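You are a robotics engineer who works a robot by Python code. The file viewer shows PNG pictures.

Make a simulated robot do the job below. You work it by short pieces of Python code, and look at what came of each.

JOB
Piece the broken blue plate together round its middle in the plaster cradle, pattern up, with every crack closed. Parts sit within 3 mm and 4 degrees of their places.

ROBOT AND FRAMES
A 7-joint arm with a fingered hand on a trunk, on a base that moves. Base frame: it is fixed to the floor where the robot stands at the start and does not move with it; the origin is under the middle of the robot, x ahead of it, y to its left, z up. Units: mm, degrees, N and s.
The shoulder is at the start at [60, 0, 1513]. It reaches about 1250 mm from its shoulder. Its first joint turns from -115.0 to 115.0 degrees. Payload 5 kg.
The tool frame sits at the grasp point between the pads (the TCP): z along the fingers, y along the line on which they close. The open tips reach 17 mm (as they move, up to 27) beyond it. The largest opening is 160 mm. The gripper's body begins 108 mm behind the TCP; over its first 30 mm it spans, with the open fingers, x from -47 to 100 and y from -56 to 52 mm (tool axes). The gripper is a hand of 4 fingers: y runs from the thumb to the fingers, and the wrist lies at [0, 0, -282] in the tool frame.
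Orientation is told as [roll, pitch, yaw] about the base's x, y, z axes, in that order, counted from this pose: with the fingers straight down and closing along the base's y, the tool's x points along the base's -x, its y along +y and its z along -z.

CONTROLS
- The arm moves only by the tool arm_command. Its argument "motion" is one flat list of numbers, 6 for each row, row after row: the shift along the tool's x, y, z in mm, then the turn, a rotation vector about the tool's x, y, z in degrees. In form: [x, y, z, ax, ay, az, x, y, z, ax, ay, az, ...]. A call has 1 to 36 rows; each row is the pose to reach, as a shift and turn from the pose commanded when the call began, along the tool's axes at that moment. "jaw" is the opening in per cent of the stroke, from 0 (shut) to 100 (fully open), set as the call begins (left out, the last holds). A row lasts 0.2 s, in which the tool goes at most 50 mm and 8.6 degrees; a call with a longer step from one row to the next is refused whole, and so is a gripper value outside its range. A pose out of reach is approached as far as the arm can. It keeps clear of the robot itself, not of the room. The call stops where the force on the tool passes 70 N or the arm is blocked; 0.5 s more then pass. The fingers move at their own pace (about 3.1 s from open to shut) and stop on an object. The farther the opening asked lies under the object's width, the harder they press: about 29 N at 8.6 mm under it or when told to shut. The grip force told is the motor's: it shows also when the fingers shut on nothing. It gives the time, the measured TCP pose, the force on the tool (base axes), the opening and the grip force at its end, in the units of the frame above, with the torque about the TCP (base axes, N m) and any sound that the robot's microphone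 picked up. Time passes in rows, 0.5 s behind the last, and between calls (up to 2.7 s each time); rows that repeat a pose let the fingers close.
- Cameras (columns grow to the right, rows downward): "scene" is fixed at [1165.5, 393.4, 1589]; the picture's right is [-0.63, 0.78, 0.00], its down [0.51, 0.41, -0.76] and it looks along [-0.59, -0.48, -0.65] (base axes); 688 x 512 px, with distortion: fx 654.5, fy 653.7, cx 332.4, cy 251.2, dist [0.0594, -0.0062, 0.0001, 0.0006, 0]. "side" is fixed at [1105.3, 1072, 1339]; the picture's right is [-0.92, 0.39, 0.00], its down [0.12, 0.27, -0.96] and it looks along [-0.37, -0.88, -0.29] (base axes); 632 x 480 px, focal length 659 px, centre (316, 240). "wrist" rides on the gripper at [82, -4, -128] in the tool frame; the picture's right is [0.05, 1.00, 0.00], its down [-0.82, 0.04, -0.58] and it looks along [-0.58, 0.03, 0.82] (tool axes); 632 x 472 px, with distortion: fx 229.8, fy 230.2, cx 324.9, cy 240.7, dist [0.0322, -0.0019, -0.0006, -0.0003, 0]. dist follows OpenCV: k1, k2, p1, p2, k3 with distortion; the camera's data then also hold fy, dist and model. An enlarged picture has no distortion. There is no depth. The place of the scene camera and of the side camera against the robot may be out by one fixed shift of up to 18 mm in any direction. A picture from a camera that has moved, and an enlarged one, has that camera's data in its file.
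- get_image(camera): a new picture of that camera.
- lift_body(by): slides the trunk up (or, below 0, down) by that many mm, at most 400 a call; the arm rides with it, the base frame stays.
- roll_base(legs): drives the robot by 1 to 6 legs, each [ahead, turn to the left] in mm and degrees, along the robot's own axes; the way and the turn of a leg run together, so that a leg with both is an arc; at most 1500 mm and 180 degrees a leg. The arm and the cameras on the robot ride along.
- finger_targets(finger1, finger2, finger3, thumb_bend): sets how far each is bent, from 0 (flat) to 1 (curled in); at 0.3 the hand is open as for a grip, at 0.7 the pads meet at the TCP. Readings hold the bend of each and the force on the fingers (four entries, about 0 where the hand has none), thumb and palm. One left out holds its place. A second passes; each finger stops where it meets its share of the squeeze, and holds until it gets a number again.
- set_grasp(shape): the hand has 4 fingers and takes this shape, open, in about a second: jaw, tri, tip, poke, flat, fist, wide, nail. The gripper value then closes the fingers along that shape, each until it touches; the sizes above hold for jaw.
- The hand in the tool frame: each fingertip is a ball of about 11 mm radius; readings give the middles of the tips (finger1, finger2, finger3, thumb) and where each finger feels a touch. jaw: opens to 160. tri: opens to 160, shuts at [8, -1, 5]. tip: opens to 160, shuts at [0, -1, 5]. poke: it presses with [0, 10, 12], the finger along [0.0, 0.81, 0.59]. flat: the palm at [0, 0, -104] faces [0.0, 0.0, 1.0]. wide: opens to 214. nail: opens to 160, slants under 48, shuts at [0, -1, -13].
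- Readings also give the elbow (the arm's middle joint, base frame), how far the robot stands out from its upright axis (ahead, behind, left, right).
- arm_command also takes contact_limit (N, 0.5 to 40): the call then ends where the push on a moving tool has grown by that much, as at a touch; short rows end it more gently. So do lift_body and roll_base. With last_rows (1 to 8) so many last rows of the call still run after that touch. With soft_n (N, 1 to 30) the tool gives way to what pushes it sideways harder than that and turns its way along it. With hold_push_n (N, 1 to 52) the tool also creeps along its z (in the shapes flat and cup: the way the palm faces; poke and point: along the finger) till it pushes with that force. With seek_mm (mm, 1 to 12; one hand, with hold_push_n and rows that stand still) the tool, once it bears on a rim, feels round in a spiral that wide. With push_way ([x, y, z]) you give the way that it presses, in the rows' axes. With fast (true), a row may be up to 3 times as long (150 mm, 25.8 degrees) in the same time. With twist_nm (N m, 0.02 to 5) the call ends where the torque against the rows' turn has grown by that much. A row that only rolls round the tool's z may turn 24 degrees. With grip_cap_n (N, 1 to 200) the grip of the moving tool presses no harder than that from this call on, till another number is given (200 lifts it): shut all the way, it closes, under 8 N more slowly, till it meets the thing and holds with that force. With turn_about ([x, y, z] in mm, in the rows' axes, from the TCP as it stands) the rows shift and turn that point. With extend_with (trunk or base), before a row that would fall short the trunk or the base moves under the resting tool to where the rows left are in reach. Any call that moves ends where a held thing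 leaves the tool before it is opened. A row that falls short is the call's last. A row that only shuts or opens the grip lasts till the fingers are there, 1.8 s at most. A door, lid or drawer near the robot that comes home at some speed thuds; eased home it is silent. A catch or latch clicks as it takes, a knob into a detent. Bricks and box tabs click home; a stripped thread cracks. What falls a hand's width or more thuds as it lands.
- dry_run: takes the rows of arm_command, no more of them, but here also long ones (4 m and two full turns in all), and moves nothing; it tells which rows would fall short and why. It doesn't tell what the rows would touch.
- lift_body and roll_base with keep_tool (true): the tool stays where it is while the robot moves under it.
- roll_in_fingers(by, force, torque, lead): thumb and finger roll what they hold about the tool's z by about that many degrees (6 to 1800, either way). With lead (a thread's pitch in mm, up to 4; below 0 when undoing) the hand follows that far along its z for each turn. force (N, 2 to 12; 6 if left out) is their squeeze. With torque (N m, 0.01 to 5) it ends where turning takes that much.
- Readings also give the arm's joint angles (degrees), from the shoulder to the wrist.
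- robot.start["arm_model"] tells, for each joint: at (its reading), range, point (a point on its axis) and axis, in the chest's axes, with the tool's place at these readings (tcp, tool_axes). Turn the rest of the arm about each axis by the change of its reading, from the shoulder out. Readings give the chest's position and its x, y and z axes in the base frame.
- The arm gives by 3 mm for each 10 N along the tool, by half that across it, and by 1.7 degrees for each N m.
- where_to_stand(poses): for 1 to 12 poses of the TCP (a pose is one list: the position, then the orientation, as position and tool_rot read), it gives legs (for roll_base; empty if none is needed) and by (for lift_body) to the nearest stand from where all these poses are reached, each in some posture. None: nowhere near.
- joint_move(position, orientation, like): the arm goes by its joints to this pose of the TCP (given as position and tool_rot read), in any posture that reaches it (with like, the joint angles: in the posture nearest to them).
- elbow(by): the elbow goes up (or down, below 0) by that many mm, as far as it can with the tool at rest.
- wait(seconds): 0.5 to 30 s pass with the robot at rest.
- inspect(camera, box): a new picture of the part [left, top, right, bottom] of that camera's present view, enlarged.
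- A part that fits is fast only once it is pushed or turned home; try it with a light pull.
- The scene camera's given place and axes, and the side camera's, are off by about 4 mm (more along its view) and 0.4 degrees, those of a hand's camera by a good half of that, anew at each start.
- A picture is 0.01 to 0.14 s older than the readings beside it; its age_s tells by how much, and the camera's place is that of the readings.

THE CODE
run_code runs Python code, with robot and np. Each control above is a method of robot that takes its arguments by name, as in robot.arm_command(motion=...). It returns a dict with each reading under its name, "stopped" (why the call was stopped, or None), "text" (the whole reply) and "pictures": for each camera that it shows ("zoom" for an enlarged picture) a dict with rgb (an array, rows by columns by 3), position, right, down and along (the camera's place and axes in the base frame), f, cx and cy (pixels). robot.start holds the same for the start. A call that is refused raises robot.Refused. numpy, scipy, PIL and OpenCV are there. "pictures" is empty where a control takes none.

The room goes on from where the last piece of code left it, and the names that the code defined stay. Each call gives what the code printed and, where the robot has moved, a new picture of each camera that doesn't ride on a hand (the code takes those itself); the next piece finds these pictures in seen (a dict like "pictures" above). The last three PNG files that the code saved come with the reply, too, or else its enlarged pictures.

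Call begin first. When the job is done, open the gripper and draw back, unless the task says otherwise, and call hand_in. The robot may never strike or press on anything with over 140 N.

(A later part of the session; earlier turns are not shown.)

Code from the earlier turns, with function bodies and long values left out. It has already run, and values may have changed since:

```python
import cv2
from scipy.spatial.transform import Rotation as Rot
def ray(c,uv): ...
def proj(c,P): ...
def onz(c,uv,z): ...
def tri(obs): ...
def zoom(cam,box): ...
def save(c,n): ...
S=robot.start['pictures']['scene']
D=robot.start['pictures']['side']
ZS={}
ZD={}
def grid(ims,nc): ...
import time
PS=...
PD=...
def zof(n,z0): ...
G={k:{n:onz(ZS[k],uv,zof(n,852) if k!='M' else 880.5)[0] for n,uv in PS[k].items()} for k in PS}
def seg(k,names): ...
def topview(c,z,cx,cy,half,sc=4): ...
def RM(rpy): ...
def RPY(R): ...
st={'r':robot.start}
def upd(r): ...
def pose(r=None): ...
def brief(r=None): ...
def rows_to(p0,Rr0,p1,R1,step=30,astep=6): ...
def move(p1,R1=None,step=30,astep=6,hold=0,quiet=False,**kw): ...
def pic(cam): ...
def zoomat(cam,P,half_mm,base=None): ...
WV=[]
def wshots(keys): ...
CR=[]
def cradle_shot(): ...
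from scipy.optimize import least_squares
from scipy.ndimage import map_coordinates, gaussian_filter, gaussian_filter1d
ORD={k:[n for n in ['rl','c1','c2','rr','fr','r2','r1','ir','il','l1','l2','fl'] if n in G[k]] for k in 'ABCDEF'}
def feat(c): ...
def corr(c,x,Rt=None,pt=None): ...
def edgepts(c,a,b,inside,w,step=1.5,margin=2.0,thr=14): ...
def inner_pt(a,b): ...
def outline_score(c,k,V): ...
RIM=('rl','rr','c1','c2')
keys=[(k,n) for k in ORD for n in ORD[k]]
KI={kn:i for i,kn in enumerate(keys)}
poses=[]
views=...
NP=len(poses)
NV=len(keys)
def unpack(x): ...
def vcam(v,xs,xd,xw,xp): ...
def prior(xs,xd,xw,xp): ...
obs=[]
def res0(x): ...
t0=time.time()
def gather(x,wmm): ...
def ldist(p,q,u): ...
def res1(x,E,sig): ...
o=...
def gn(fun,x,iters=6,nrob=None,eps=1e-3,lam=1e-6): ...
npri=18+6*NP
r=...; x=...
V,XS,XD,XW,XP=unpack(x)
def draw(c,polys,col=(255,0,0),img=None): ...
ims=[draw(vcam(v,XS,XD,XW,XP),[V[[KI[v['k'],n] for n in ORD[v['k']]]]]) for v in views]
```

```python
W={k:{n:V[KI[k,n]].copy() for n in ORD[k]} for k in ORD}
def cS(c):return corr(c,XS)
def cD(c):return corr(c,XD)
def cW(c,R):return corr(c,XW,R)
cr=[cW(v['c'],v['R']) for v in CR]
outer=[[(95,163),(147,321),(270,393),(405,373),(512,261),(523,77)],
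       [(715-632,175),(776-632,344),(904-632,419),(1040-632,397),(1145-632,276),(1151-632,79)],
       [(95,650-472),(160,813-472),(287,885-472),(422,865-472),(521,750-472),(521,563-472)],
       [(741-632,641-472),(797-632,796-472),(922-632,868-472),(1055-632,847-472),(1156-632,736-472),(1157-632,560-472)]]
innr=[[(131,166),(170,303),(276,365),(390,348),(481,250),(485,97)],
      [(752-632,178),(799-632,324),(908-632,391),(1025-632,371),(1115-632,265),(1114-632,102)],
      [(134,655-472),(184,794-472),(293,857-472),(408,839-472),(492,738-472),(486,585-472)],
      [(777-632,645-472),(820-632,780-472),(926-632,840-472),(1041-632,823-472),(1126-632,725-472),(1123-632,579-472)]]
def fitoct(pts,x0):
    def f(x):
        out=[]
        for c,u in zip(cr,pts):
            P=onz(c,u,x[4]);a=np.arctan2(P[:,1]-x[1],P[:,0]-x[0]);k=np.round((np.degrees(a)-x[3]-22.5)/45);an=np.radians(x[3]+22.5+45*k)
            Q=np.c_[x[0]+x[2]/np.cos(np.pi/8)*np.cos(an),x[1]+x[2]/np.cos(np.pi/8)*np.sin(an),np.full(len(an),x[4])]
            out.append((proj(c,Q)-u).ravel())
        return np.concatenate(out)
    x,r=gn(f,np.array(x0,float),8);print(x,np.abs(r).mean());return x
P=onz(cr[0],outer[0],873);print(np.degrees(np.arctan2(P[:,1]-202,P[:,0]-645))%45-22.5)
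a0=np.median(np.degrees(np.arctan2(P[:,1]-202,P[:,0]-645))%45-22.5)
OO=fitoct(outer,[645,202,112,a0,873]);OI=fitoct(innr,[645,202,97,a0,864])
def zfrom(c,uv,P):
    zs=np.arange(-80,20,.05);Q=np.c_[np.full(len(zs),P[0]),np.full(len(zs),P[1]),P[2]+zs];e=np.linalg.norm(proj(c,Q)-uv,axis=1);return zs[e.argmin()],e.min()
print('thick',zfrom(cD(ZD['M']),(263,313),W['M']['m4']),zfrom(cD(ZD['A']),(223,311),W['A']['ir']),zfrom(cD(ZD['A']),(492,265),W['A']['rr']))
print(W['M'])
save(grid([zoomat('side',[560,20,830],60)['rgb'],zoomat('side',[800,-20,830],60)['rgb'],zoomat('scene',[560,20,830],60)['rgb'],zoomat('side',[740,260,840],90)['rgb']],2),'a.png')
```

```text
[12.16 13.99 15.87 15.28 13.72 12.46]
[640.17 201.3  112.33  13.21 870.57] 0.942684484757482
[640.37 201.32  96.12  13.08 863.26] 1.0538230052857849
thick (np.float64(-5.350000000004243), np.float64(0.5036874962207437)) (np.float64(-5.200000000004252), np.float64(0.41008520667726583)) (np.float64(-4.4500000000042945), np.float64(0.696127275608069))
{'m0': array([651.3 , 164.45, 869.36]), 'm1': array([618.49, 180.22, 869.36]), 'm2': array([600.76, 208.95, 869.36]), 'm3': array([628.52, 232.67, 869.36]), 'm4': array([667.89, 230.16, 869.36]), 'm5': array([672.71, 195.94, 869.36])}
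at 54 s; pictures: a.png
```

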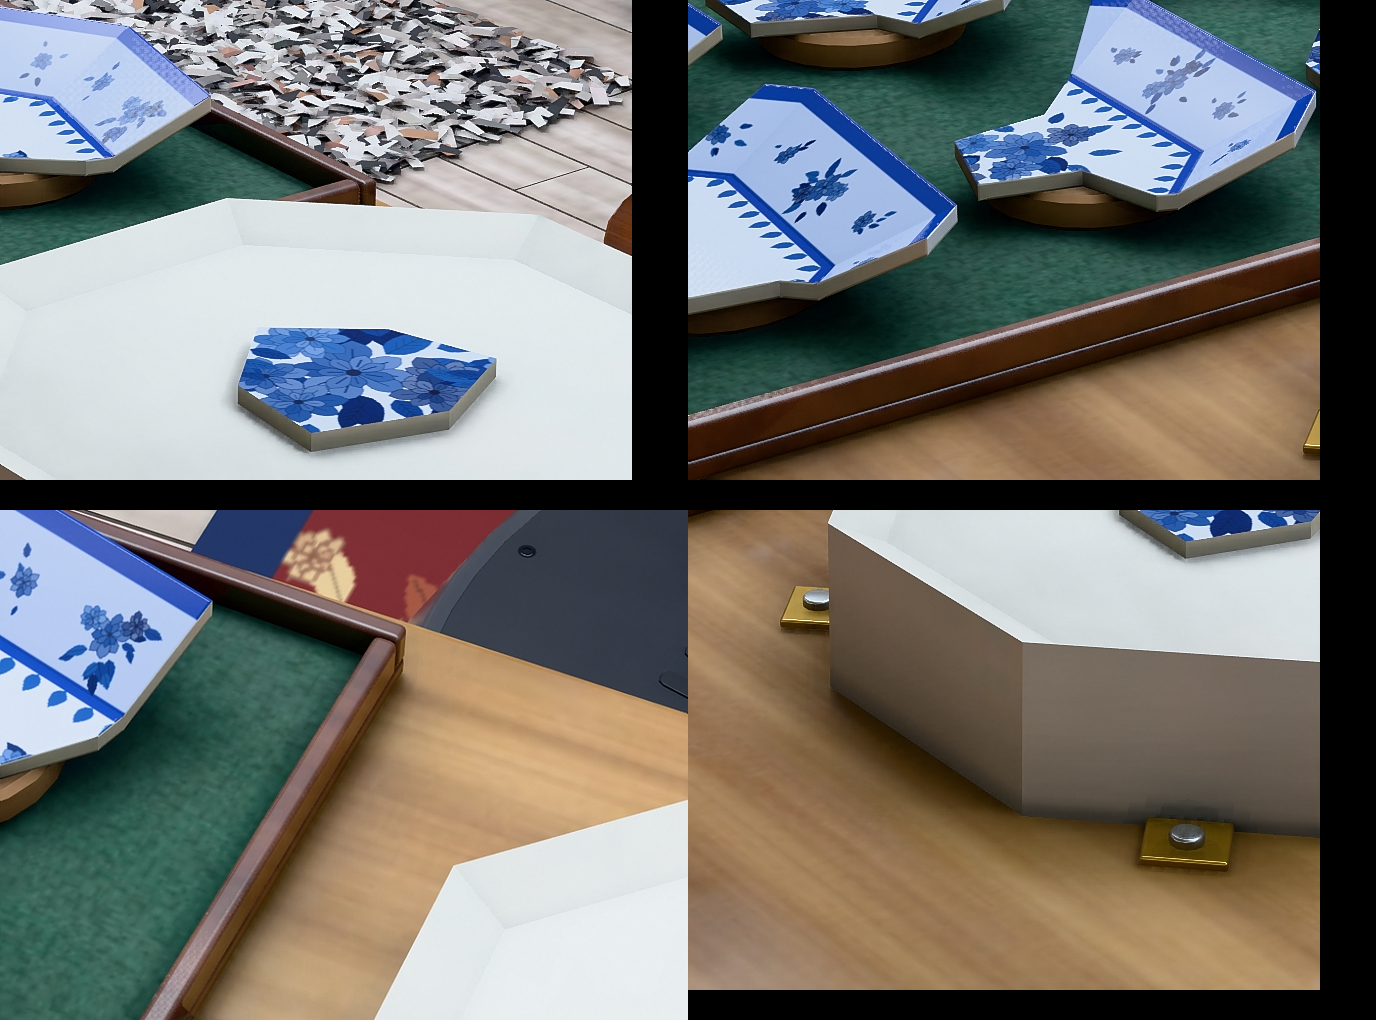

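```python
RING='AFCBED';ME={'A':('m3','m4'),'F':('m4','m5'),'C':('m5','m0'),'B':('m0','m1'),'E':('m1','m2'),'D':('m2','m3')}
C0=np.array([640.25,201.3]);A0=13.15
def Rz(a):return Rot.from_euler('z',a,degrees=True).as_matrix()
def ang(d):return np.degrees(np.arctan2(d[1],d[0]))
WC={k:np.mean(list(W[k].values()),0)*[1,1,0]+[0,0,844.37] for k in RING}
LOC={k:{n:p-WC[k] for n,p in W[k].items()} for k in RING}   # shard frame: on top of the flat, axes as on the tray
y0=[]
for k in RING:
    a,b=W['M'][ME[k][0]],W['M'][ME[k][1]];th=ang(b-a)-ang(W[k]['ir']-W[k]['il']);t=(a+b)/2-Rz(th)@(LOC[k]['il']+LOC[k]['ir'])/2;y0+=[t[0],t[1],th]
def placed(y):
    return {k:{n:Rz(y[3*i+2])@p+[y[3*i],y[3*i+1],869.36] for n,p in LOC[k].items()} for i,k in enumerate(RING)}
def sd(p,a,b):
    e=(b-a)[:2];e=e/np.linalg.norm(e);d=(p-a)[:2];return e[0]*d[1]-e[1]*d[0]
def crackgaps(T):
    out={}
    for i,k in enumerate(RING):
        k2=RING[(i+1)%6];Rr=[n for n in['ir','r1','r2','fr','rr'] if n in T[k]];L=[n for n in['il','l1','l2','fl','rl'] if n in T[k2]]
        g=[]
        for j in range(len(Rr)-1):
            a,b=T[k][Rr[j+1]],T[k][Rr[j]]
            if np.linalg.norm(a-b)>15: g+=[sd(T[k2][L[j]],a,b),sd(T[k2][L[j+1]],a,b)]
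        out[k+k2]=np.array(g)
        out[k+'M']=np.array([sd(T[k][n],W['M'][ME[k][0]],W['M'][ME[k][1]]) for n in('il','ir')])
    return out
def resp(y):
    T=placed(y);g,ap,cx,cy,a0=y[18:23];out=[v-g for v in crackgaps(T).values()]
    for k in RING:
        ns=[n for n in['rl','c1','c2','rr'] if n in T[k]]
        for n0,n1 in zip(ns[:-1],ns[1:]):
            m=(T[k][n0]+T[k][n1])[:2]/2-[cx,cy];f=np.radians(a0+45*np.round((ang(m)-a0)/45));nn=np.array([np.cos(f),np.sin(f)])
            out.append([(T[k][n][:2]-[cx,cy])@nn-ap for n in(n0,n1)])
    return np.concatenate(out)/.3
Y,r=gn(resp,np.r_[y0,.5,130,C0,A0],8);print(Y,np.abs(r).mean()*.3)
TG=placed(Y);print(crackgaps(TG))
im=np.full((900,900,3),255,np.uint8)
def px(P):P=np.atleast_2d(P);return np.round(np.c_[450+(P[:,0]-640)*3,450-(P[:,1]-201)*3]).astype(np.int32)
for k in RING:
    cv2.polylines(im,[px([TG[k][n] for n in ORD[k]])],True,(0,0,200),1,cv2.LINE_AA);cv2.putText(im,k,tuple(int(v) for v in px(np.mean(list(TG[k].values()),0))[0]),0,1,(0,0,0),2)
cv2.polylines(im,[px(list(W['M'].values()))],True,(200,0,0),1,cv2.LINE_AA)
for ap in(96.1,112.3):
    an=np.radians(A0+22.5+45*np.arange(8));cv2.polylines(im,[px(C0+ap/np.cos(np.pi/8)*np.c_[np.cos(an),np.sin(an)])],True,(0,160,0),1,cv2.LINE_AA)
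save(im,'a.png')
z1=cD(zoomat('side',[560,20,830],60));z2=cD(zoomat('side',[800,-20,830],60));z3=cS(zoomat('scene',[560,20,830],60));z4=cD(zoomat('side',[740,260,840],90))
P=onz(z4,(1022-688,642-510),870.6)[0];print('cradle corner',P,zfrom(z4,(1022-688,815-510),P))
P,e=tri([(z1,(374,182)),(z3,(404,628-510))]);print('tray corner',P,e,zfrom(z3,(401,677-510),P),zfrom(z3,(402,660-510),P))
for k,uv in(('A',(326,229)),('B',(331,218))):
    P=onz(cS(ZS[k]),uv,844.37)[0];i=RING.index(k);Q=Rz(Y[3*i+2])@(P-WC[k])+[Y[3*i],Y[3*i+1],0];print('fold apothem',np.linalg.norm(Q[:2]-Y[20:22])*np.cos(np.pi/8))
```

```text
[ 651.79  279.4  -114.53  721.36  219.01 -175.04  698.4   144.97 -225.18  622.21  123.75   60.96  568.23  167.82    0.06  575.11  253.96  -44.38    0.41
  129.85  640.58  201.41   13.41] 0.05872530928943195
{'AF': array([0.33, 0.36, 0.33, 0.47, 0.47, 0.37]), 'AM': array([0.63, 0.38]), 'FC': array([0.41, 0.35, 0.39, 0.37, 0.51, 0.36]), 'FM': array([0.39, 0.46]), 'CB': array([0.58, 0.23, 0.26, 0.38, 0.38, 0.57]), 'CM': array([0.53, 0.51]), 'BE': array([0.44, 0.34, 0.39, 0.37, 0.48, 0.39]), 'BM': array([0.39, 0.69]), 'ED': array([0.31, 0.39, 0.31, 0.45, 0.45, 0.4 ]), 'EM': array([0.49, 0.36]), 'DA': array([0.42, 0.36, 0.38, 0.37, 0.41, 0.39]), 'DM': array([0.43, 0.74])}
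cradle corner [737.87 269.72 870.6 ] (np.float64(-52.75000000000155), np.float64(0.4726177077564163))
tray corner [532.23   9.75 835.37] [0.1490619200538415, 0.14906192005392177] (np.float64(-18.4500000000035), np.float64(1.380236051718626)) (np.float64(-11.950000000003868), np.float64(0.9664095904150379))
fold apothem 96.7966735256367
fold apothem 96.66513799640006
at 54 s; pictures: a.png
```

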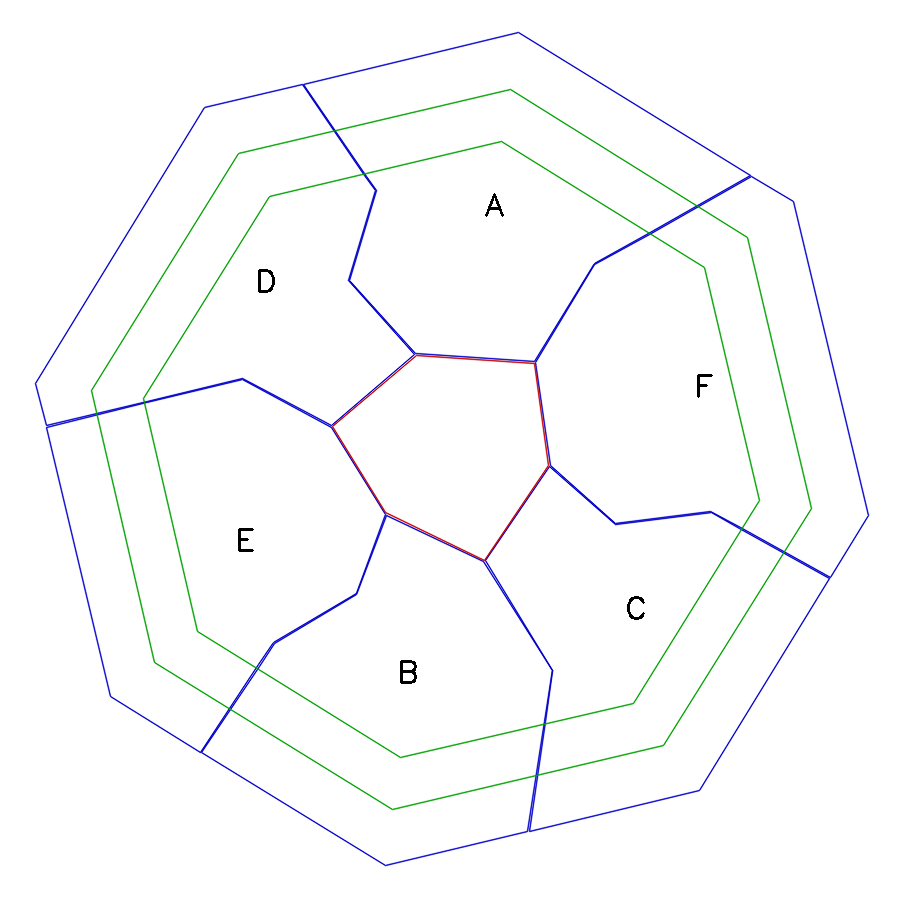

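```python
Pp=np.array([720,60,1120.]);Dc=cD(D)
xv=(Pp+[0,0,40]-Dc['position']);xv/=np.linalg.norm(xv)
zv=np.array([0,0,-1.]);zv-=xv*(zv@xv);zv/=np.linalg.norm(zv);Rp=np.c_[xv,np.cross(zv,xv),zv]
move([700,100,1120],RM([0,0,-60]));move(Pp,Rp,hold=2)
for b in(0.6,0.7,0.75,0.8,0.85,0.9,0.95):
    robot.finger_targets(finger1=b,finger2=b,finger3=b,thumb_bend=0.3);r=upd(robot.wait(seconds=0.6));print('f',b,r['bend'],np.mean(r['fingertips'][:3],0))
robot.finger_targets(finger1=.3,finger2=.3,finger3=.3);robot.wait(seconds=1.5)
for b in(0.4,0.5,0.55,0.6,0.65,0.7,0.8):
    robot.finger_targets(thumb_bend=b);r=upd(robot.wait(seconds=0.6));print('t',b,r['bend'],r['fingertips'][3])
print(r['text'])
```

```text
t 58.3 p [699.1, 99.5, 1120.3] rot [0.3, -0.1, -59.9] F [-0.1, 0.5, -0.4] T [-0.02, 0.02, -0.01] w 160.1 g 0.0 stop None q [-13.1, 50.6, -5.4, 104.7, 10.1, 24.9, -29.7]
t 63.4 p [720.1, 58.5, 1119.8] rot [0.2, -8.6, 69.3] F [0.1, -0.6, -0.1] T [0.01, 0.02, -0.04] w 160.1 g 0.0 stop None q [21.0, 55.6, 29.9, 104.6, -38.7, 26.3, -127.5]
f 0.6 [0.55, 0.55, 0.55, 0.3] [ 0.2  38.47  9.9 ]
f 0.7 [0.7, 0.7, 0.7, 0.31] [ 0.07 10.9   6.6 ]
f 0.75 [0.75, 0.75, 0.75, 0.3] [-0.13 -0.07 -1.  ]
f 0.8 [0.8, 0.8, 0.8, 0.3] [ -0.13  -9.23 -10.  ]
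f 0.85 [0.85, 0.85, 0.85, 0.3] [  0.37 -15.77 -19.97]
f 0.9 [0.9, 0.9, 0.9, 0.24] [ -0.27 -21.53 -30.8 ]
f 0.95 [0.95, 0.95, 0.95, 0.22] [ -0.27 -24.07 -42.07]
t 0.4 [0.32, 0.3, 0.3, 0.38] [0.0, -72.8, 4.0]
t 0.5 [0.3, 0.3, 0.3, 0.46] [0.1, -47.5, 1.8]
t 0.55 [0.3, 0.3, 0.3, 0.55] [0.5, -38.4, 1.1]
t 0.6 [0.3, 0.3, 0.3, 0.6] [-0.5, -28.8, 2.5]
t 0.65 [0.3, 0.3, 0.3, 0.65] [0.1, -20.4, 1.9]
t 0.7 [0.3, 0.3, 0.3, 0.7] [-0.2, -11.1, 1.3]
t 0.8 [0.3, 0.3, 0.3, 0.8] [0.2, 6.8, -8.2]
time: 88.9
position: [720.2, 58.6, 1119.6]
tool_rot: [0.1, -8.6, 69.3]
contact_force: [0.5, 0.6, 0.5]
mean force: [0.11, -0.01, 0.09]
ft_torque: [0.0, -0.01, 0.02]
gripper_width: 75.1
grip_force: 0.0
shape: fingers
bend: [0.3, 0.3, 0.3, 0.8]
finger forces: [0.0, 0.0, 0.0, 0.0, 0.0, 0.0]
fingertips: [[29.6, 90.1, 6.0], [-0.4, 91.1, 5.9], [-30.1, 90.9, 6.0], [0.2, 6.8, -8.2]]
joint angles: [21.0, 55.6, 29.9, 104.6, -38.7, 26.3, -127.5]
elbow: [471.0, -135.6, 1764.4]
trunk travel left (down, up): [-868.0, 122.0]
robot x, y, heading: [2.3, 1.3, 0.0]
stands out: [783.0, 310.0, 350.0, 350.0]
chest position: [1.0, -0.7, 1517.0]
chest axes: [[1.0, 0.0, -0.0001], [0.0, 1.0, 0.0], [0.0001, 0.0, 1.0]]
at 89 s; pictures: scene, side
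```

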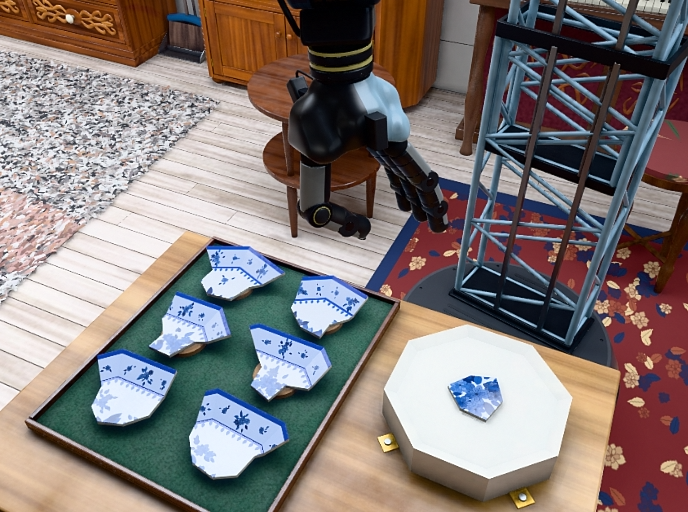

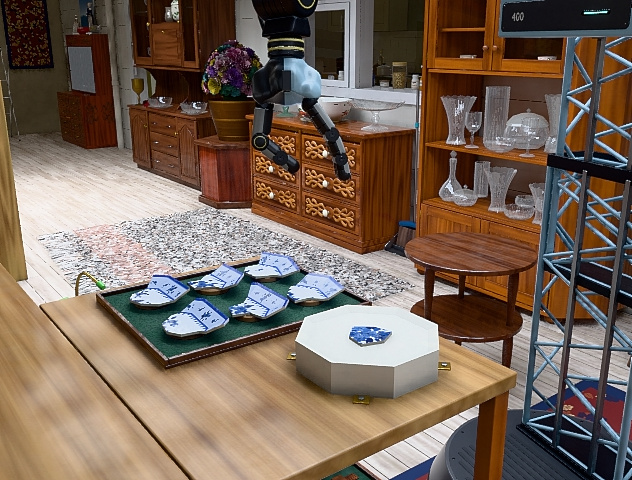

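```python
def profile(half=75,zc=-35,sc=4.5):
    p,R=pose();c=cD(zoomat('side',p+R@[0,0,zc],95,Dc))
    xs=np.arange(-half-20,half,1/sc);zs=np.arange(zc-half+20,zc+half-15,1/sc);Yy,Zz=np.meshgrid(xs,zs)
    uv=proj(c,p+np.c_[np.zeros(Yy.size),Yy.ravel(),Zz.ravel()]@R.T).astype(np.float32)
    im=cv2.remap(c['rgb'],uv[:,0].reshape(Yy.shape),uv[:,1].reshape(Yy.shape),cv2.INTER_CUBIC)
    im=(255*(im/255.)**.6).astype(np.uint8)
    for y in range(-90,80,10):
        for z in range(-90,30,10): cv2.circle(im,(int((y-xs[0])*sc),int((z-zs[0])*sc)),2 if y and z else 3,(0,255,0) if y and z else (255,0,0),-1)
    ft=st['r']['fingertips']
    for t,rad in((ft[1],11),(ft[3],13)): cv2.circle(im,(int((t[1]-xs[0])*sc),int((t[2]-zs[0])*sc)),int(rad*sc),(255,255,0),1,cv2.LINE_AA)
    return im
ims=[]
for f,t in((.69,.68),(.76,.6),(.79,.56),(.62,.75)):
    robot.finger_targets(finger1=.6,finger2=.6,finger3=.6,thumb_bend=.5);robot.wait(seconds=1)
    robot.finger_targets(finger1=f,finger2=f,finger3=f,thumb_bend=t);r=upd(robot.wait(seconds=1));print(r['bend'],r['fingertips'],r['finger forces']);ims.append(profile())
save(grid(ims,2),'a.png')
```

```text
[0.69, 0.68, 0.69, 0.68] [[29.8, 13.4, 5.5], [0.0, 13.0, 7.0], [-29.2, 12.5, 6.9], [-0.6, -16.6, 4.7]] [0.0, 0.0, 0.0, 0.0, 0.1, 0.0]
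[0.76, 0.76, 0.76, 0.6] [[30.8, -2.3, -3.6], [-0.2, -1.9, -2.3], [-29.8, -2.3, -3.0], [0.7, -32.7, 4.3]] [0.1, 0.1, 0.1, 0.0, 0.0, 0.0]
[0.79, 0.79, 0.79, 0.56] [[29.5, -7.0, -8.2], [0.0, -6.2, -7.9], [-30.3, -7.5, -7.9], [-0.5, -40.9, 4.2]] [0.0, 0.0, 0.0, 0.1, 0.0, 0.0]
[0.62, 0.62, 0.62, 0.75] [[29.9, 27.7, 5.5], [0.0, 26.0, 6.1], [-30.6, 25.8, 5.8], [-0.5, -2.7, -0.7]] [0.0, 0.0, 0.0, 0.0, 0.1, 0.1]
at 106 s; pictures: scene, side, a.png
```

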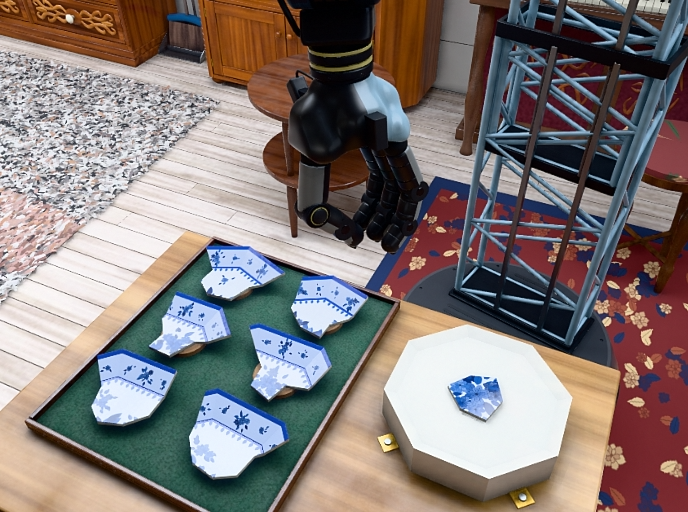

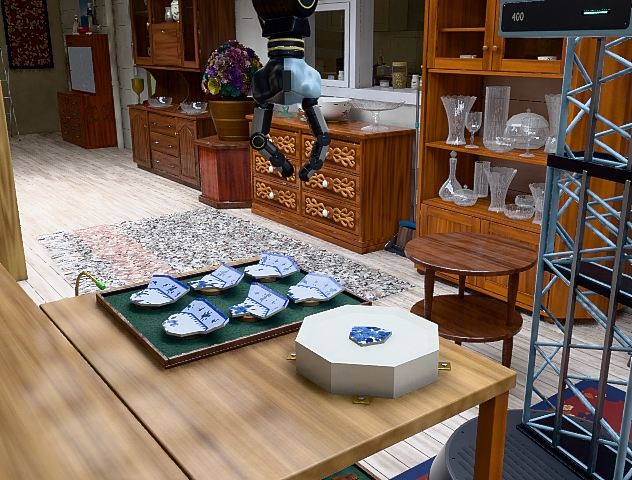

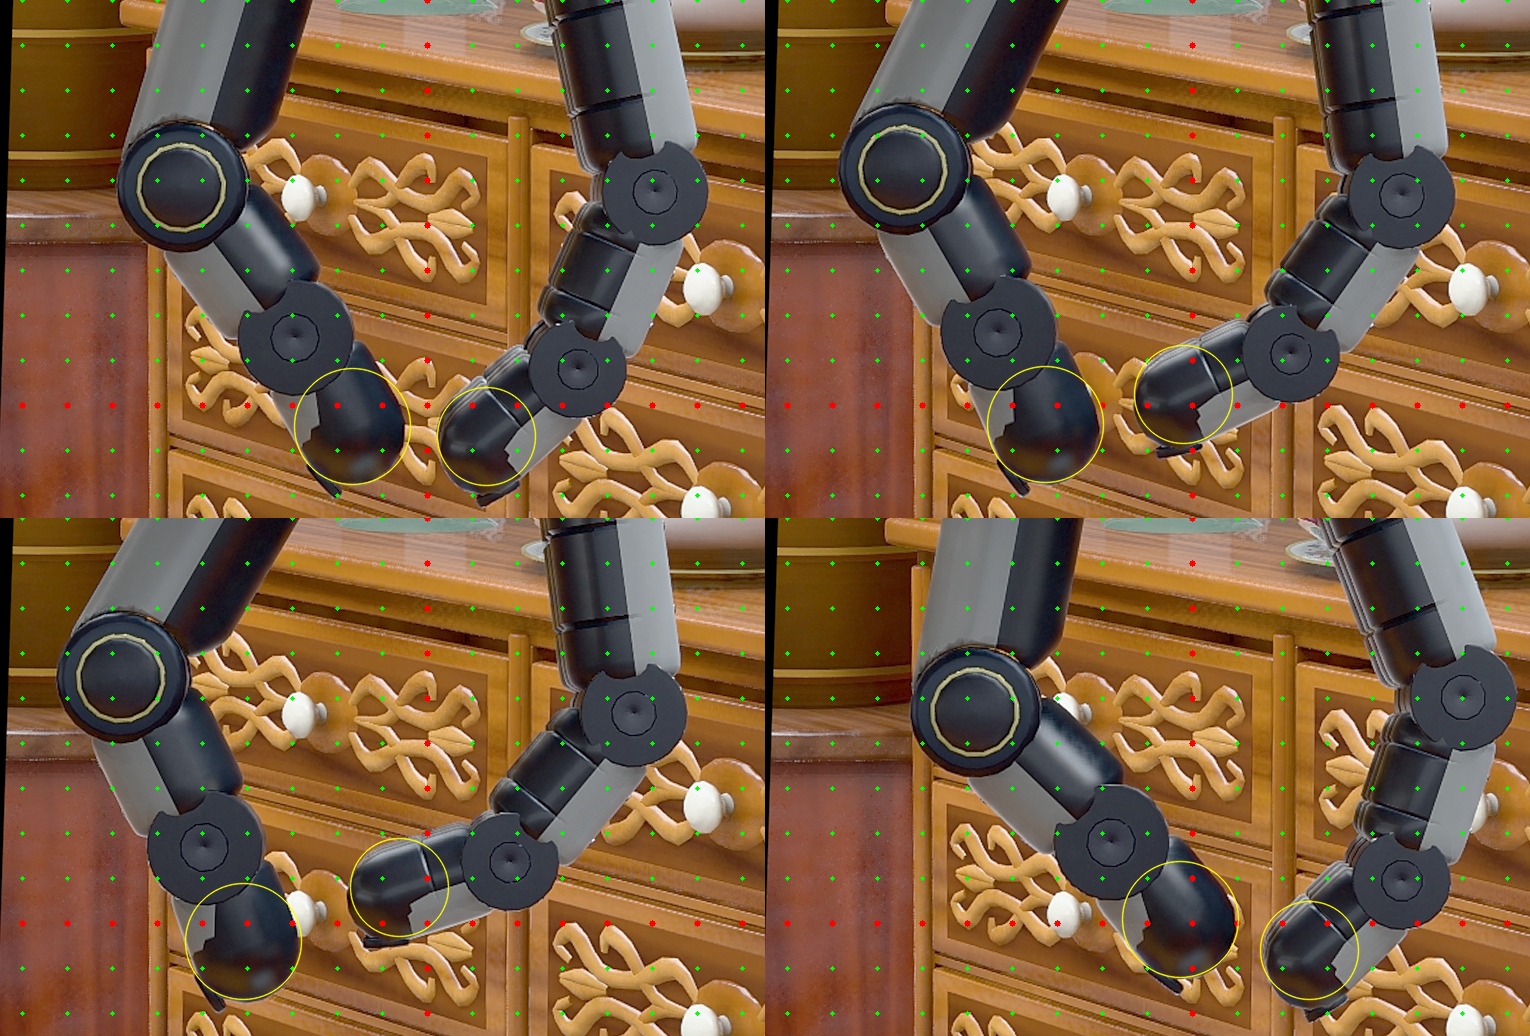

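```python
def fshow(r=None):
    r=r or st['r'];print('bend',r['bend'],'tips',[t[1:] for t in r['fingertips']],'ff',r['finger forces'],'g',r['grip_force'],'w',r['gripper_width'],r['stopped'])
def fing(f=None,t=None,w=0.6):
    kw={}
    if f is not None: kw.update(finger1=f,finger2=f,finger3=f)
    if t is not None: kw['thumb_bend']=t
    r=upd(robot.finger_targets(**kw))
    if w: r=upd(robot.wait(seconds=w))
    fshow();return r
fing(.62,.55);fing(.78,None);fing(None,.585);fing(None,.62);fing(None,.64);fing(None,.68);print(st['r']['text']);im1=profile();fing(.80,None);im2=profile();fing(None,.585);fing(.78,None)
save(grid([im1,im2],2),'a.png')
```

```text
bend [0.62, 0.62, 0.62, 0.55] tips [[27.7, 5.5], [26.0, 6.1], [25.8, 5.8], [-41.9, 3.6]] ff [0.0, 0.0, 0.0, 0.0, 0.0, 0.0] g 0.0 w 60.2 None
bend [0.78, 0.78, 0.78, 0.55] tips [[-4.9, -5.6], [-6.6, -5.6], [-5.4, -6.5], [-41.9, 3.6]] ff [0.0, 0.0, 0.0, 0.0, 0.1, 0.0] g 0.1 w 34.1 None
bend [0.78, 0.78, 0.78, 0.58] tips [[-4.9, -5.6], [-6.6, -5.6], [-5.4, -6.5], [-37.7, 4.0]] ff [0.0, 0.1, 0.1, 0.0, 0.0, 0.0] g 0.0 w 30.4 None
bend [0.78, 0.78, 0.78, 0.62] tips [[-4.9, -5.6], [-6.6, -5.6], [-5.4, -6.5], [-29.0, 3.6]] ff [0.0, 0.1, 0.1, 0.0, 0.1, 0.0] g 0.0 w 25.1 None
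bend [0.78, 0.78, 0.78, 0.64] tips [[-4.9, -5.6], [-6.6, -5.6], [-5.4, -6.5], [-25.1, 3.2]] ff [0.0, 0.1, 0.0, 0.0, 0.0, 0.1] g 0.1 w 22.9 None
bend [0.78, 0.77, 0.78, 0.67] tips [[-4.9, -5.6], [-2.4, -5.5], [-5.4, -6.5], [-21.5, 5.1]] ff [0.1, 0.1, 0.0, 0.1, 0.1, 0.0] g 0.1 w 21.1 None
time: 115.8
position: [720.2, 58.6, 1119.7]
tool_rot: [0.1, -8.6, 69.3]
contact_force: [-0.2, 0.1, -0.2]
mean force: [-0.02, -0.13, -0.26]
ft_torque: [-0.02, -0.01, -0.03]
gripper_width: 21.1
grip_force: 0.1
shape: fingers
bend: [0.78, 0.77, 0.78, 0.67]
finger forces: [0.1, 0.1, 0.0, 0.1, 0.1, 0.0]
fingertips: [[30.1, -4.9, -5.6], [0.1, -2.4, -5.5], [-29.8, -5.4, -6.5], [0.2, -21.5, 5.1]]
joint angles: [21.0, 55.6, 29.9, 104.6, -38.7, 26.3, -127.5]
elbow: [471.0, -135.6, 1764.4]
trunk travel left (down, up): [-868.0, 122.0]
robot x, y, heading: [2.3, 1.3, 0.0]
stands out: [793.0, 310.0, 350.0, 350.0]
chest position: [1.0, -0.7, 1517.0]
chest axes: [[1.0, 0.0, -0.0001], [0.0, 1.0, 0.0], [0.0001, 0.0, 1.0]]
bend [0.8, 0.77, 0.8, 0.67] tips [[-9.3, -10.1], [-3.0, -5.7], [-9.3, -9.8], [-21.5, 5.1]] ff [0.1, 0.0, 0.0, 0.1, 0.0, 0.1] g 0.0 w 21.1 None
bend [0.8, 0.8, 0.8, 0.58] tips [[-9.3, -10.1], [-9.1, -9.8], [-9.3, -9.8], [-36.2, 4.0]] ff [0.0, 0.1, 0.1, 0.1, 0.0, 0.0] g 0.1 w 28.4 None
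bend [0.78, 0.78, 0.78, 0.58] tips [[-6.4, -6.2], [-6.6, -6.5], [-6.0, -5.9], [-36.2, 4.0]] ff [0.0, 0.1, 0.0, 0.0, 0.0, 0.1] g 0.1 w 29.0 None
at 120 s; pictures: scene, side, a.png
```

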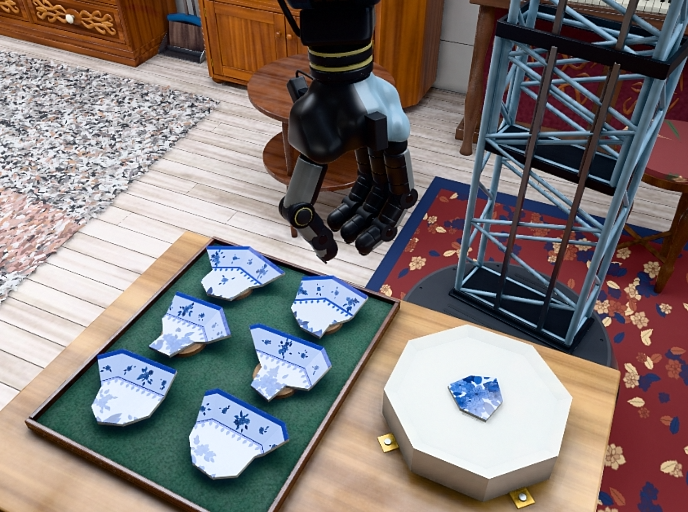

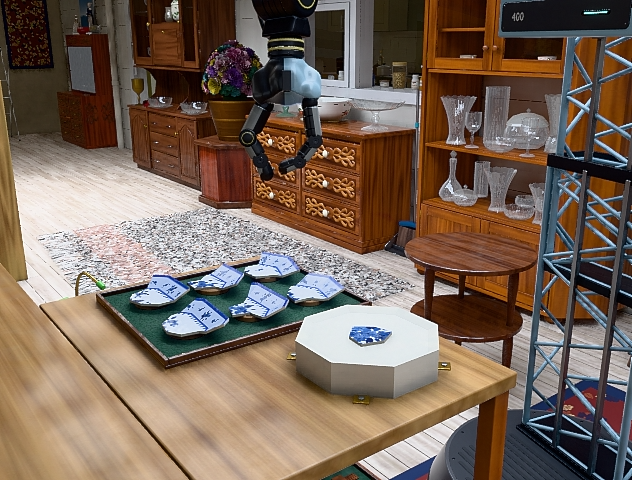

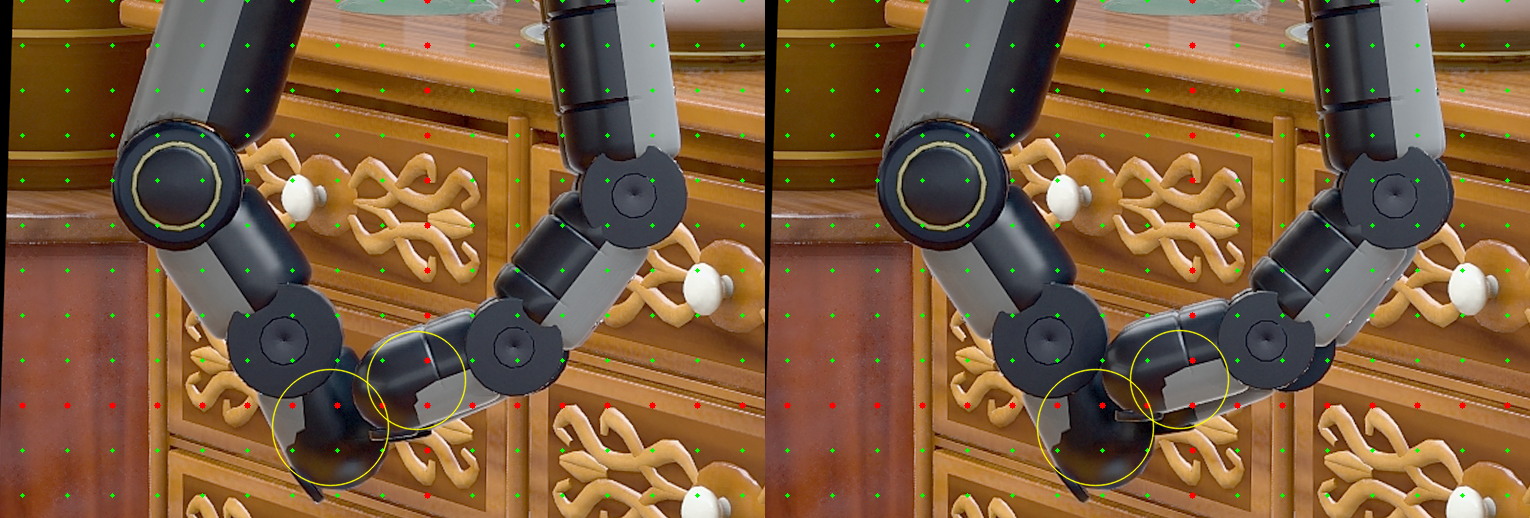

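```python
SL=np.radians(26.95);AR=129.85;AF=96.7;TH=5.0
def Rtool(phi,al):
    p,a=np.radians(phi),np.radians(al);n=np.array([np.cos(p),np.sin(p),0]);u=np.array([0,0,1.])
    z=-n*np.cos(a)-u*np.sin(a);y=-n*np.sin(a)+u*np.cos(a);return np.c_[np.cross(y,z),y,z]
TT={k:(Rz(Y[3*i+2]),np.array([Y[3*i],Y[3*i+1],869.36])) for i,k in enumerate(RING)}
def centroid(k):
    P=np.array([LOC[k][n][:2] for n in ORD[k]]);Q=np.roll(P,-1,0);cr_=P[:,0]*Q[:,1]-P[:,1]*Q[:,0];return (P+Q).T@cr_/3/cr_.sum(),abs(cr_.sum())/2
def face(k,a,b):
    A,B=LOC[k][a],LOC[k][b];e=(B-A)/np.linalg.norm(B-A);n=np.array([-e[1],e[0],0]);return A,B,e,n
for k in RING:
    ns=[n for n in['rl','c1','c2','rr'] if n in LOC[k]];c,ar=centroid(k)
    for a,b in zip(ns[:-1],ns[1:]):
        A,B,e,n=face(k,a,b);L=np.linalg.norm(B-A)
        if L>55: print(k,a,b,'len %.0f'%L,'phi %.1f -> %.1f'%(ang(n),ang(TT[k][0]@n)),'centroid along %.1f depth %.1f'%((c-A[:2])@e[:2],(A[:2]-c)@n[:2]),'area %.0f'%ar)
GF={'A':('c1','rr',40),'B':('c1','rr',37),'C':('rl','c1',43),'D':('c1','c2',60),'E':('c1','rr',43),'F':('c1','c2',50)}
THB=np.array([0,-29.5,4.0]);RT=12.5
def grasp_local(k,al=46,sc=122.5,gf=None):
    a,b,t=gf or GF[k];A,B,e,n=face(k,a,b);u=np.array([0,0,1.])
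    cpt=A+e*t-n*(AR-sc)+u*(-(AR-sc)*np.tan(SL)-TH)
    ball=cpt+RT*(n*np.sin(SL)-u*np.cos(SL));R=Rtool(ang(n),al)
    return ball-R@THB,R
for k in 'ABCDEF':
    p,R=grasp_local(k);pk=list(p+WC[k])+list(RPY(R));pl=list(TT[k][0]@p+TT[k][1])+list(RPY(TT[k][0]@R))
    print(k,np.array(pk),np.array(pl))
    for ps in([pk],[pl],[pk,pl]): print('   ',robot.where_to_stand(poses=[[float(v) for v in q] for q in ps])['text'].replace('\n',' | '))
```

```text
A rl c1 len 74 phi -142.0 -> 103.5 centroid along 56.2 depth 49.6 area 9264
A c1 rr len 91 phi 172.9 -> 58.4 centroid along 22.7 depth 47.5 area 9264
F c1 c2 len 108 phi -171.5 -> 13.4 centroid along 52.0 depth 42.0 area 9526
C rl c1 len 83 phi -166.4 -> -31.6 centroid along 51.1 depth 41.6 area 7895
C c1 rr len 58 phi 148.6 -> -76.6 centroid along 6.8 depth 52.0 area 7895
B c1 rr len 72 phi 177.4 -> -121.7 centroid along 23.4 depth 47.2 area 8331
E c1 rr len 92 phi -166.6 -> -166.6 centroid along 42.8 depth 43.6 area 8780
D c1 c2 len 108 phi -167.2 -> 148.4 centroid along 65.5 depth 38.1 area 8411
A [ 629.11 -210.87  864.72   44.      0.    -97.09] [686.29 302.11 889.71  44.     0.   148.38]
    legs: [] | by: 0.0
    legs: [[0.0, 26.6], [167.7, 0.0], [0.0, -26.6]] | by: -100.0
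    legs: [[0.0, 26.6], [167.7, 0.0], [0.0, -26.6]] | by: -100.0
B [594.85 -57.17 864.72  44.     0.   -92.62] [597.43  99.18 889.71  44.     0.   -31.66]
    legs: [] | by: 0.0
    legs: [] | by: 0.0
    legs: [] | by: 0.0
C [ 761.41 -214.96  864.72   44.      0.    -76.41] [726.74 132.19 889.71  44.     0.    58.41]
    legs: [] | by: 0.0
    legs: [[150.0, 0.0]] | by: -100.0
    legs: [[150.0, 0.0]] | by: -100.0
D [728.14 -51.59 864.72  44.     0.   -77.19] [ 550.28  263.98  889.71   44.      0.   -121.57]
    legs: [] | by: 0.0
    legs: [] | by: 0.0
    legs: [] | by: 0.0
E [ 885.98 -185.81  864.72   44.      0.    -76.64] [536.36 165.42 889.71  44.     0.   -76.58]
    legs: [] | by: -100.0
    legs: [] | by: 0.0
    legs: [] | by: -100.0
F [853.61 -23.01 864.72  44.     0.   -81.54] [746.47 230.55 889.71  44.     0.   103.41]
    legs: [] | by: 0.0
    legs: [[0.0, 45.0], [212.1, 0.0], [0.0, -45.0]] | by: -200.0
    legs: [[0.0, 45.0], [212.1, 0.0], [0.0, -45.0]] | by: -200.0
at 120 s; pictures: scene, side
```

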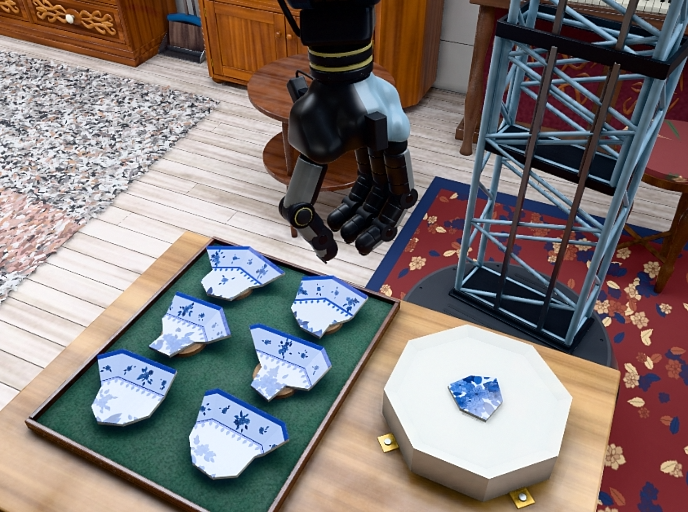

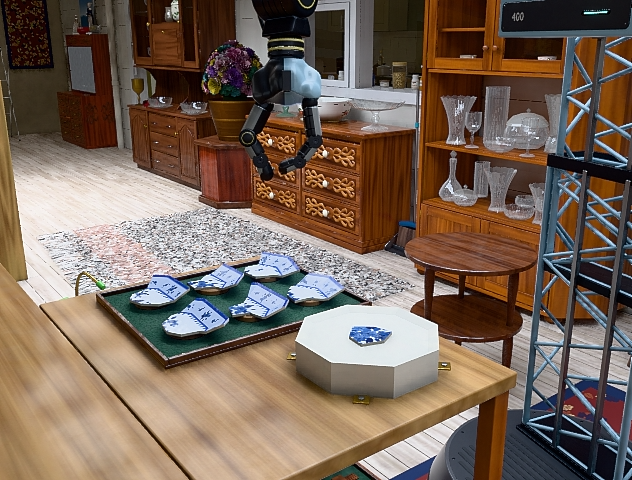

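```python
def fine(p,R,tol=.5,atol=.25,n=3,**kw):
    for i in range(n):
        p0,Rr=pose()
        if np.linalg.norm(p0-p)<tol and np.degrees(Rot.from_matrix(Rr.T@R).magnitude())<atol:break
        r=move(p,R,step=6,astep=2,hold=1,quiet=True,**kw)
        if r['stopped']:break
    brief()
def gframe(k,al=46,sc=122.5,gf=None):
    p,R=grasp_local(k,al,sc,gf);a,b,t=gf or GF[k];n=face(k,a,b)[3];u=np.array([0,0,1.])
    up=-n*np.sin(SL)+u*np.cos(SL);out=n*np.cos(SL)+u*np.sin(SL)
    return p+WC[k],R,up,out
GF['B']=('c1','rr',37.5)
fing(.77,.60)
pg,Rg,up,out=gframe('B')
move([620,-40,1080],RM([10,0,-20]))
move(pg+out*40+[0,0,90],Rg)
move(pg+up*2.3+out*35+[0,0,8],Rg,step=15,hold=1)
fine(pg+up*2.3+out*25,Rg,contact_limit=4)
def tips(r=None):
    r=r or st['r'];p,R=pose(r);return p+np.array(r['fingertips'])@R.T
print(tips());fshow()
def look(P,half=70,wr=True):
    ims=[zoomat('scene',P,half,cS(S))['rgb'],zoomat('side',P,half,Dc)['rgb']]
    if wr:
        w=pic('wrist');ims+=[w['rgb'],zoomat('wrist',P,half*.8,w)['rgb']]
    save(grid(ims,2),'a.png')
look(tips()[3]+[10,0,10])
```

```text
bend [0.77, 0.77, 0.77, 0.6] tips [[-3.5, -5.5], [-3.5, -5.0], [-3.6, -4.8], [-33.1, 3.9]] ff [0.0, 0.1, 0.0, 0.0, 0.1, 0.0] g 0.1 w 27.6 None
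t 125.4 p [620.4, -40.6, 1080.0] rot [10.0, 0.0, -20.5] F [0.1, 0.4, -0.2] T [0.01, 0.01, 0.03] w 27.6 g 0.1 stop None q [20.9, 51.8, 14.0, 117.6, -6.7, 10.1, -75.2]
t 128.7 p [559.4, -54.6, 972.9] rot [43.8, 0.0, -92.4] F [0.6, -0.2, -0.8] T [-0.03, 0.01, 0.0] w 27.6 g 0.1 stop None q [50.3, 86.6, 30.5, 133.9, -3.9, -69.0, -51.7]
t 130.2 p [565.5, -54.4, 890.8] rot [43.9, 0.0, -92.4] F [0.3, 0.5, 0.4] T [0.03, 0.02, 0.0] w 27.6 g 0.1 stop None q [49.2, 95.5, 27.1, 124.0, -9.0, -67.5, -51.0]
t 132.7 p [573.6, -55.2, 877.7] rot [43.9, -0.2, -92.2] F [0.1, -1.0, -0.2] T [-0.01, -0.04, 0.01] w 27.6 g 0.0 stop None q [48.6, 96.2, 27.0, 121.9, -9.1, -66.3, -50.5]
[[569.18 -24.81 877.63]
 [567.64 -54.27 878.87]
 [566.54 -84.65 878.77]
 [552.46 -54.68 851.94]]
bend [0.77, 0.77, 0.77, 0.6] tips [[-4.0, -3.9], [-3.5, -5.0], [-3.6, -4.8], [-33.1, 3.9]] ff [0.0, 0.0, 0.0, 0.1, 0.0, 0.0] g 0.0 w 27.6 None
at 133 s; pictures: scene, side, a.png
```

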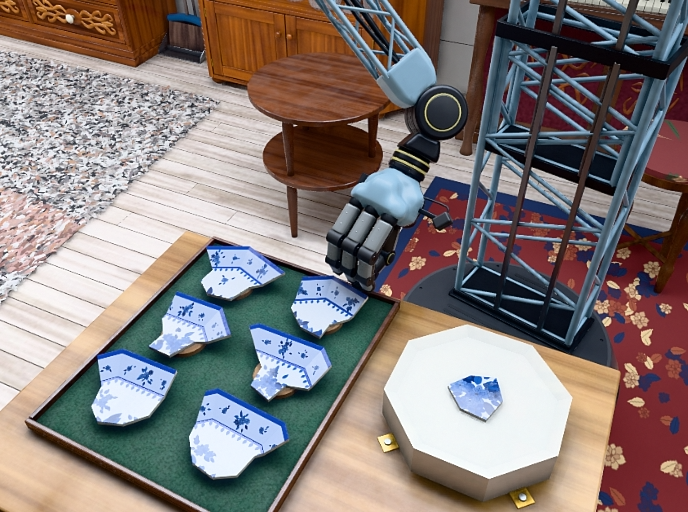

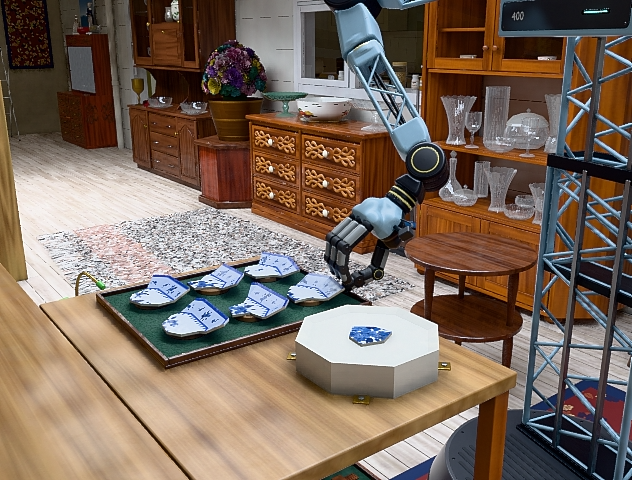

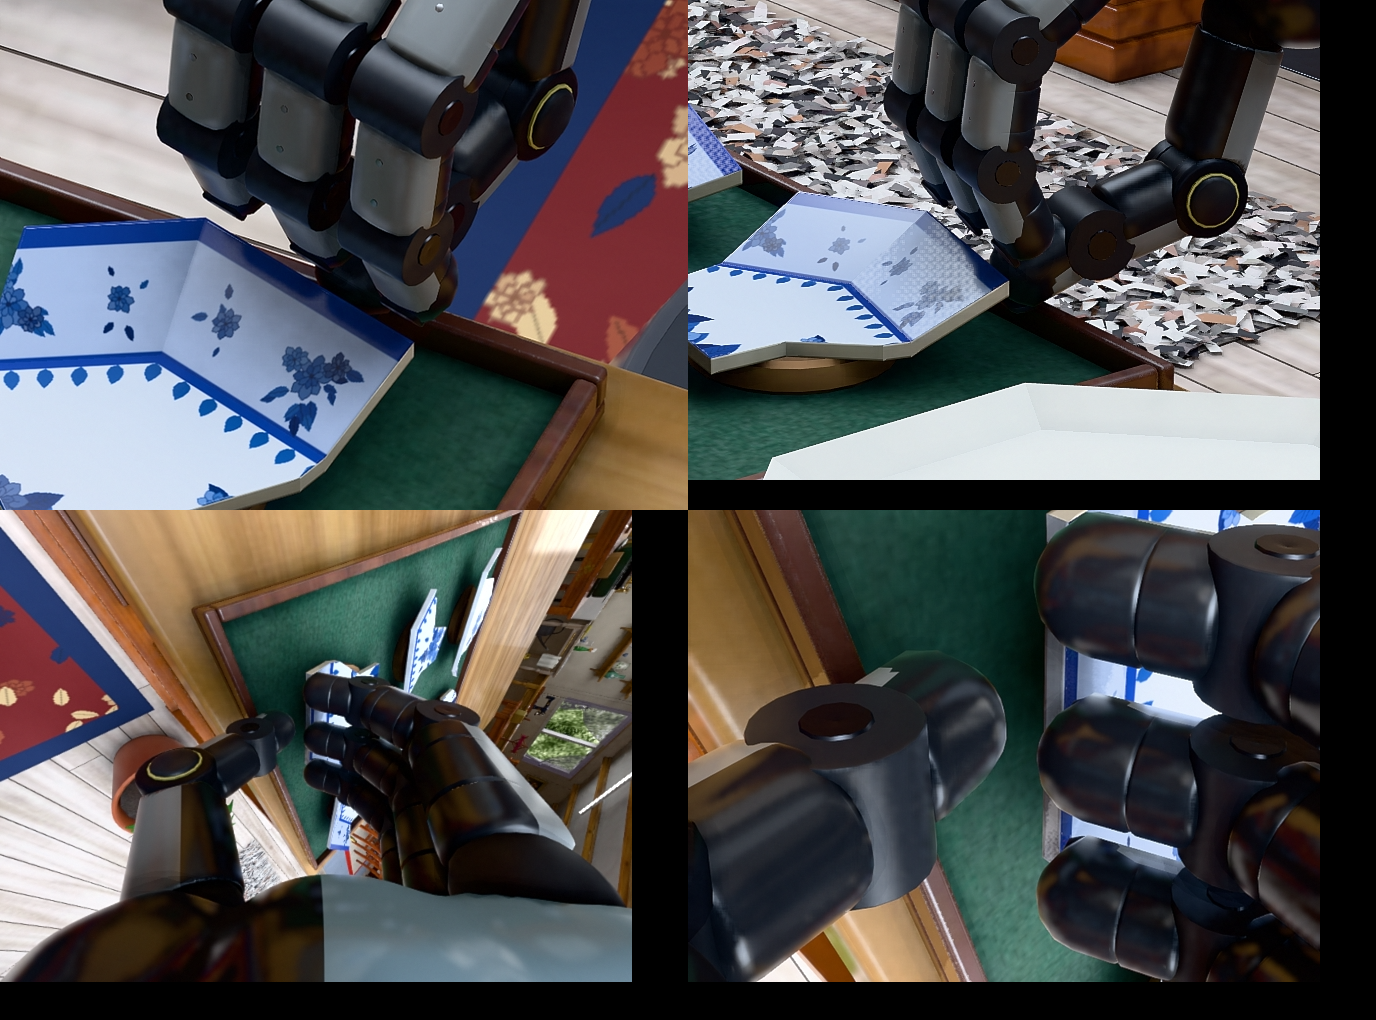

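```python
ims=[]
for v in views:
    if v['k'] in 'AB' and (v['t']=='s' or (v['t']=='w' and v['j'] in(0,1,5))):
        c=vcam(v,XS,XD,XW,XP);cx,cy=(575,-55) if v['k']=='B' else (615,-225)
        im=topview(c,835.4,cx,cy,60,4).copy()
        for gx in range(-50,51,10):
            for gy in range(-50,51,10): cv2.circle(im,(240+gx*4,240-gy*4),2,(255,255,0) if gx and gy else (255,0,0),-1)
        P=np.array([W[v['k']][n] for n in ORD[v['k']]]);cv2.polylines(im,[np.c_[240+(P[:,0]-cx)*4,240-(P[:,1]-cy)*4].astype(np.int32)],True,(255,0,255),1)
        cv2.putText(im,v['k']+v['t']+str(v.get('j','')),(5,20),0,.7,(255,255,255),2);ims.append(im)
save(grid(ims,4),'a.png')
```

```text
at 133 s; pictures: a.png
```

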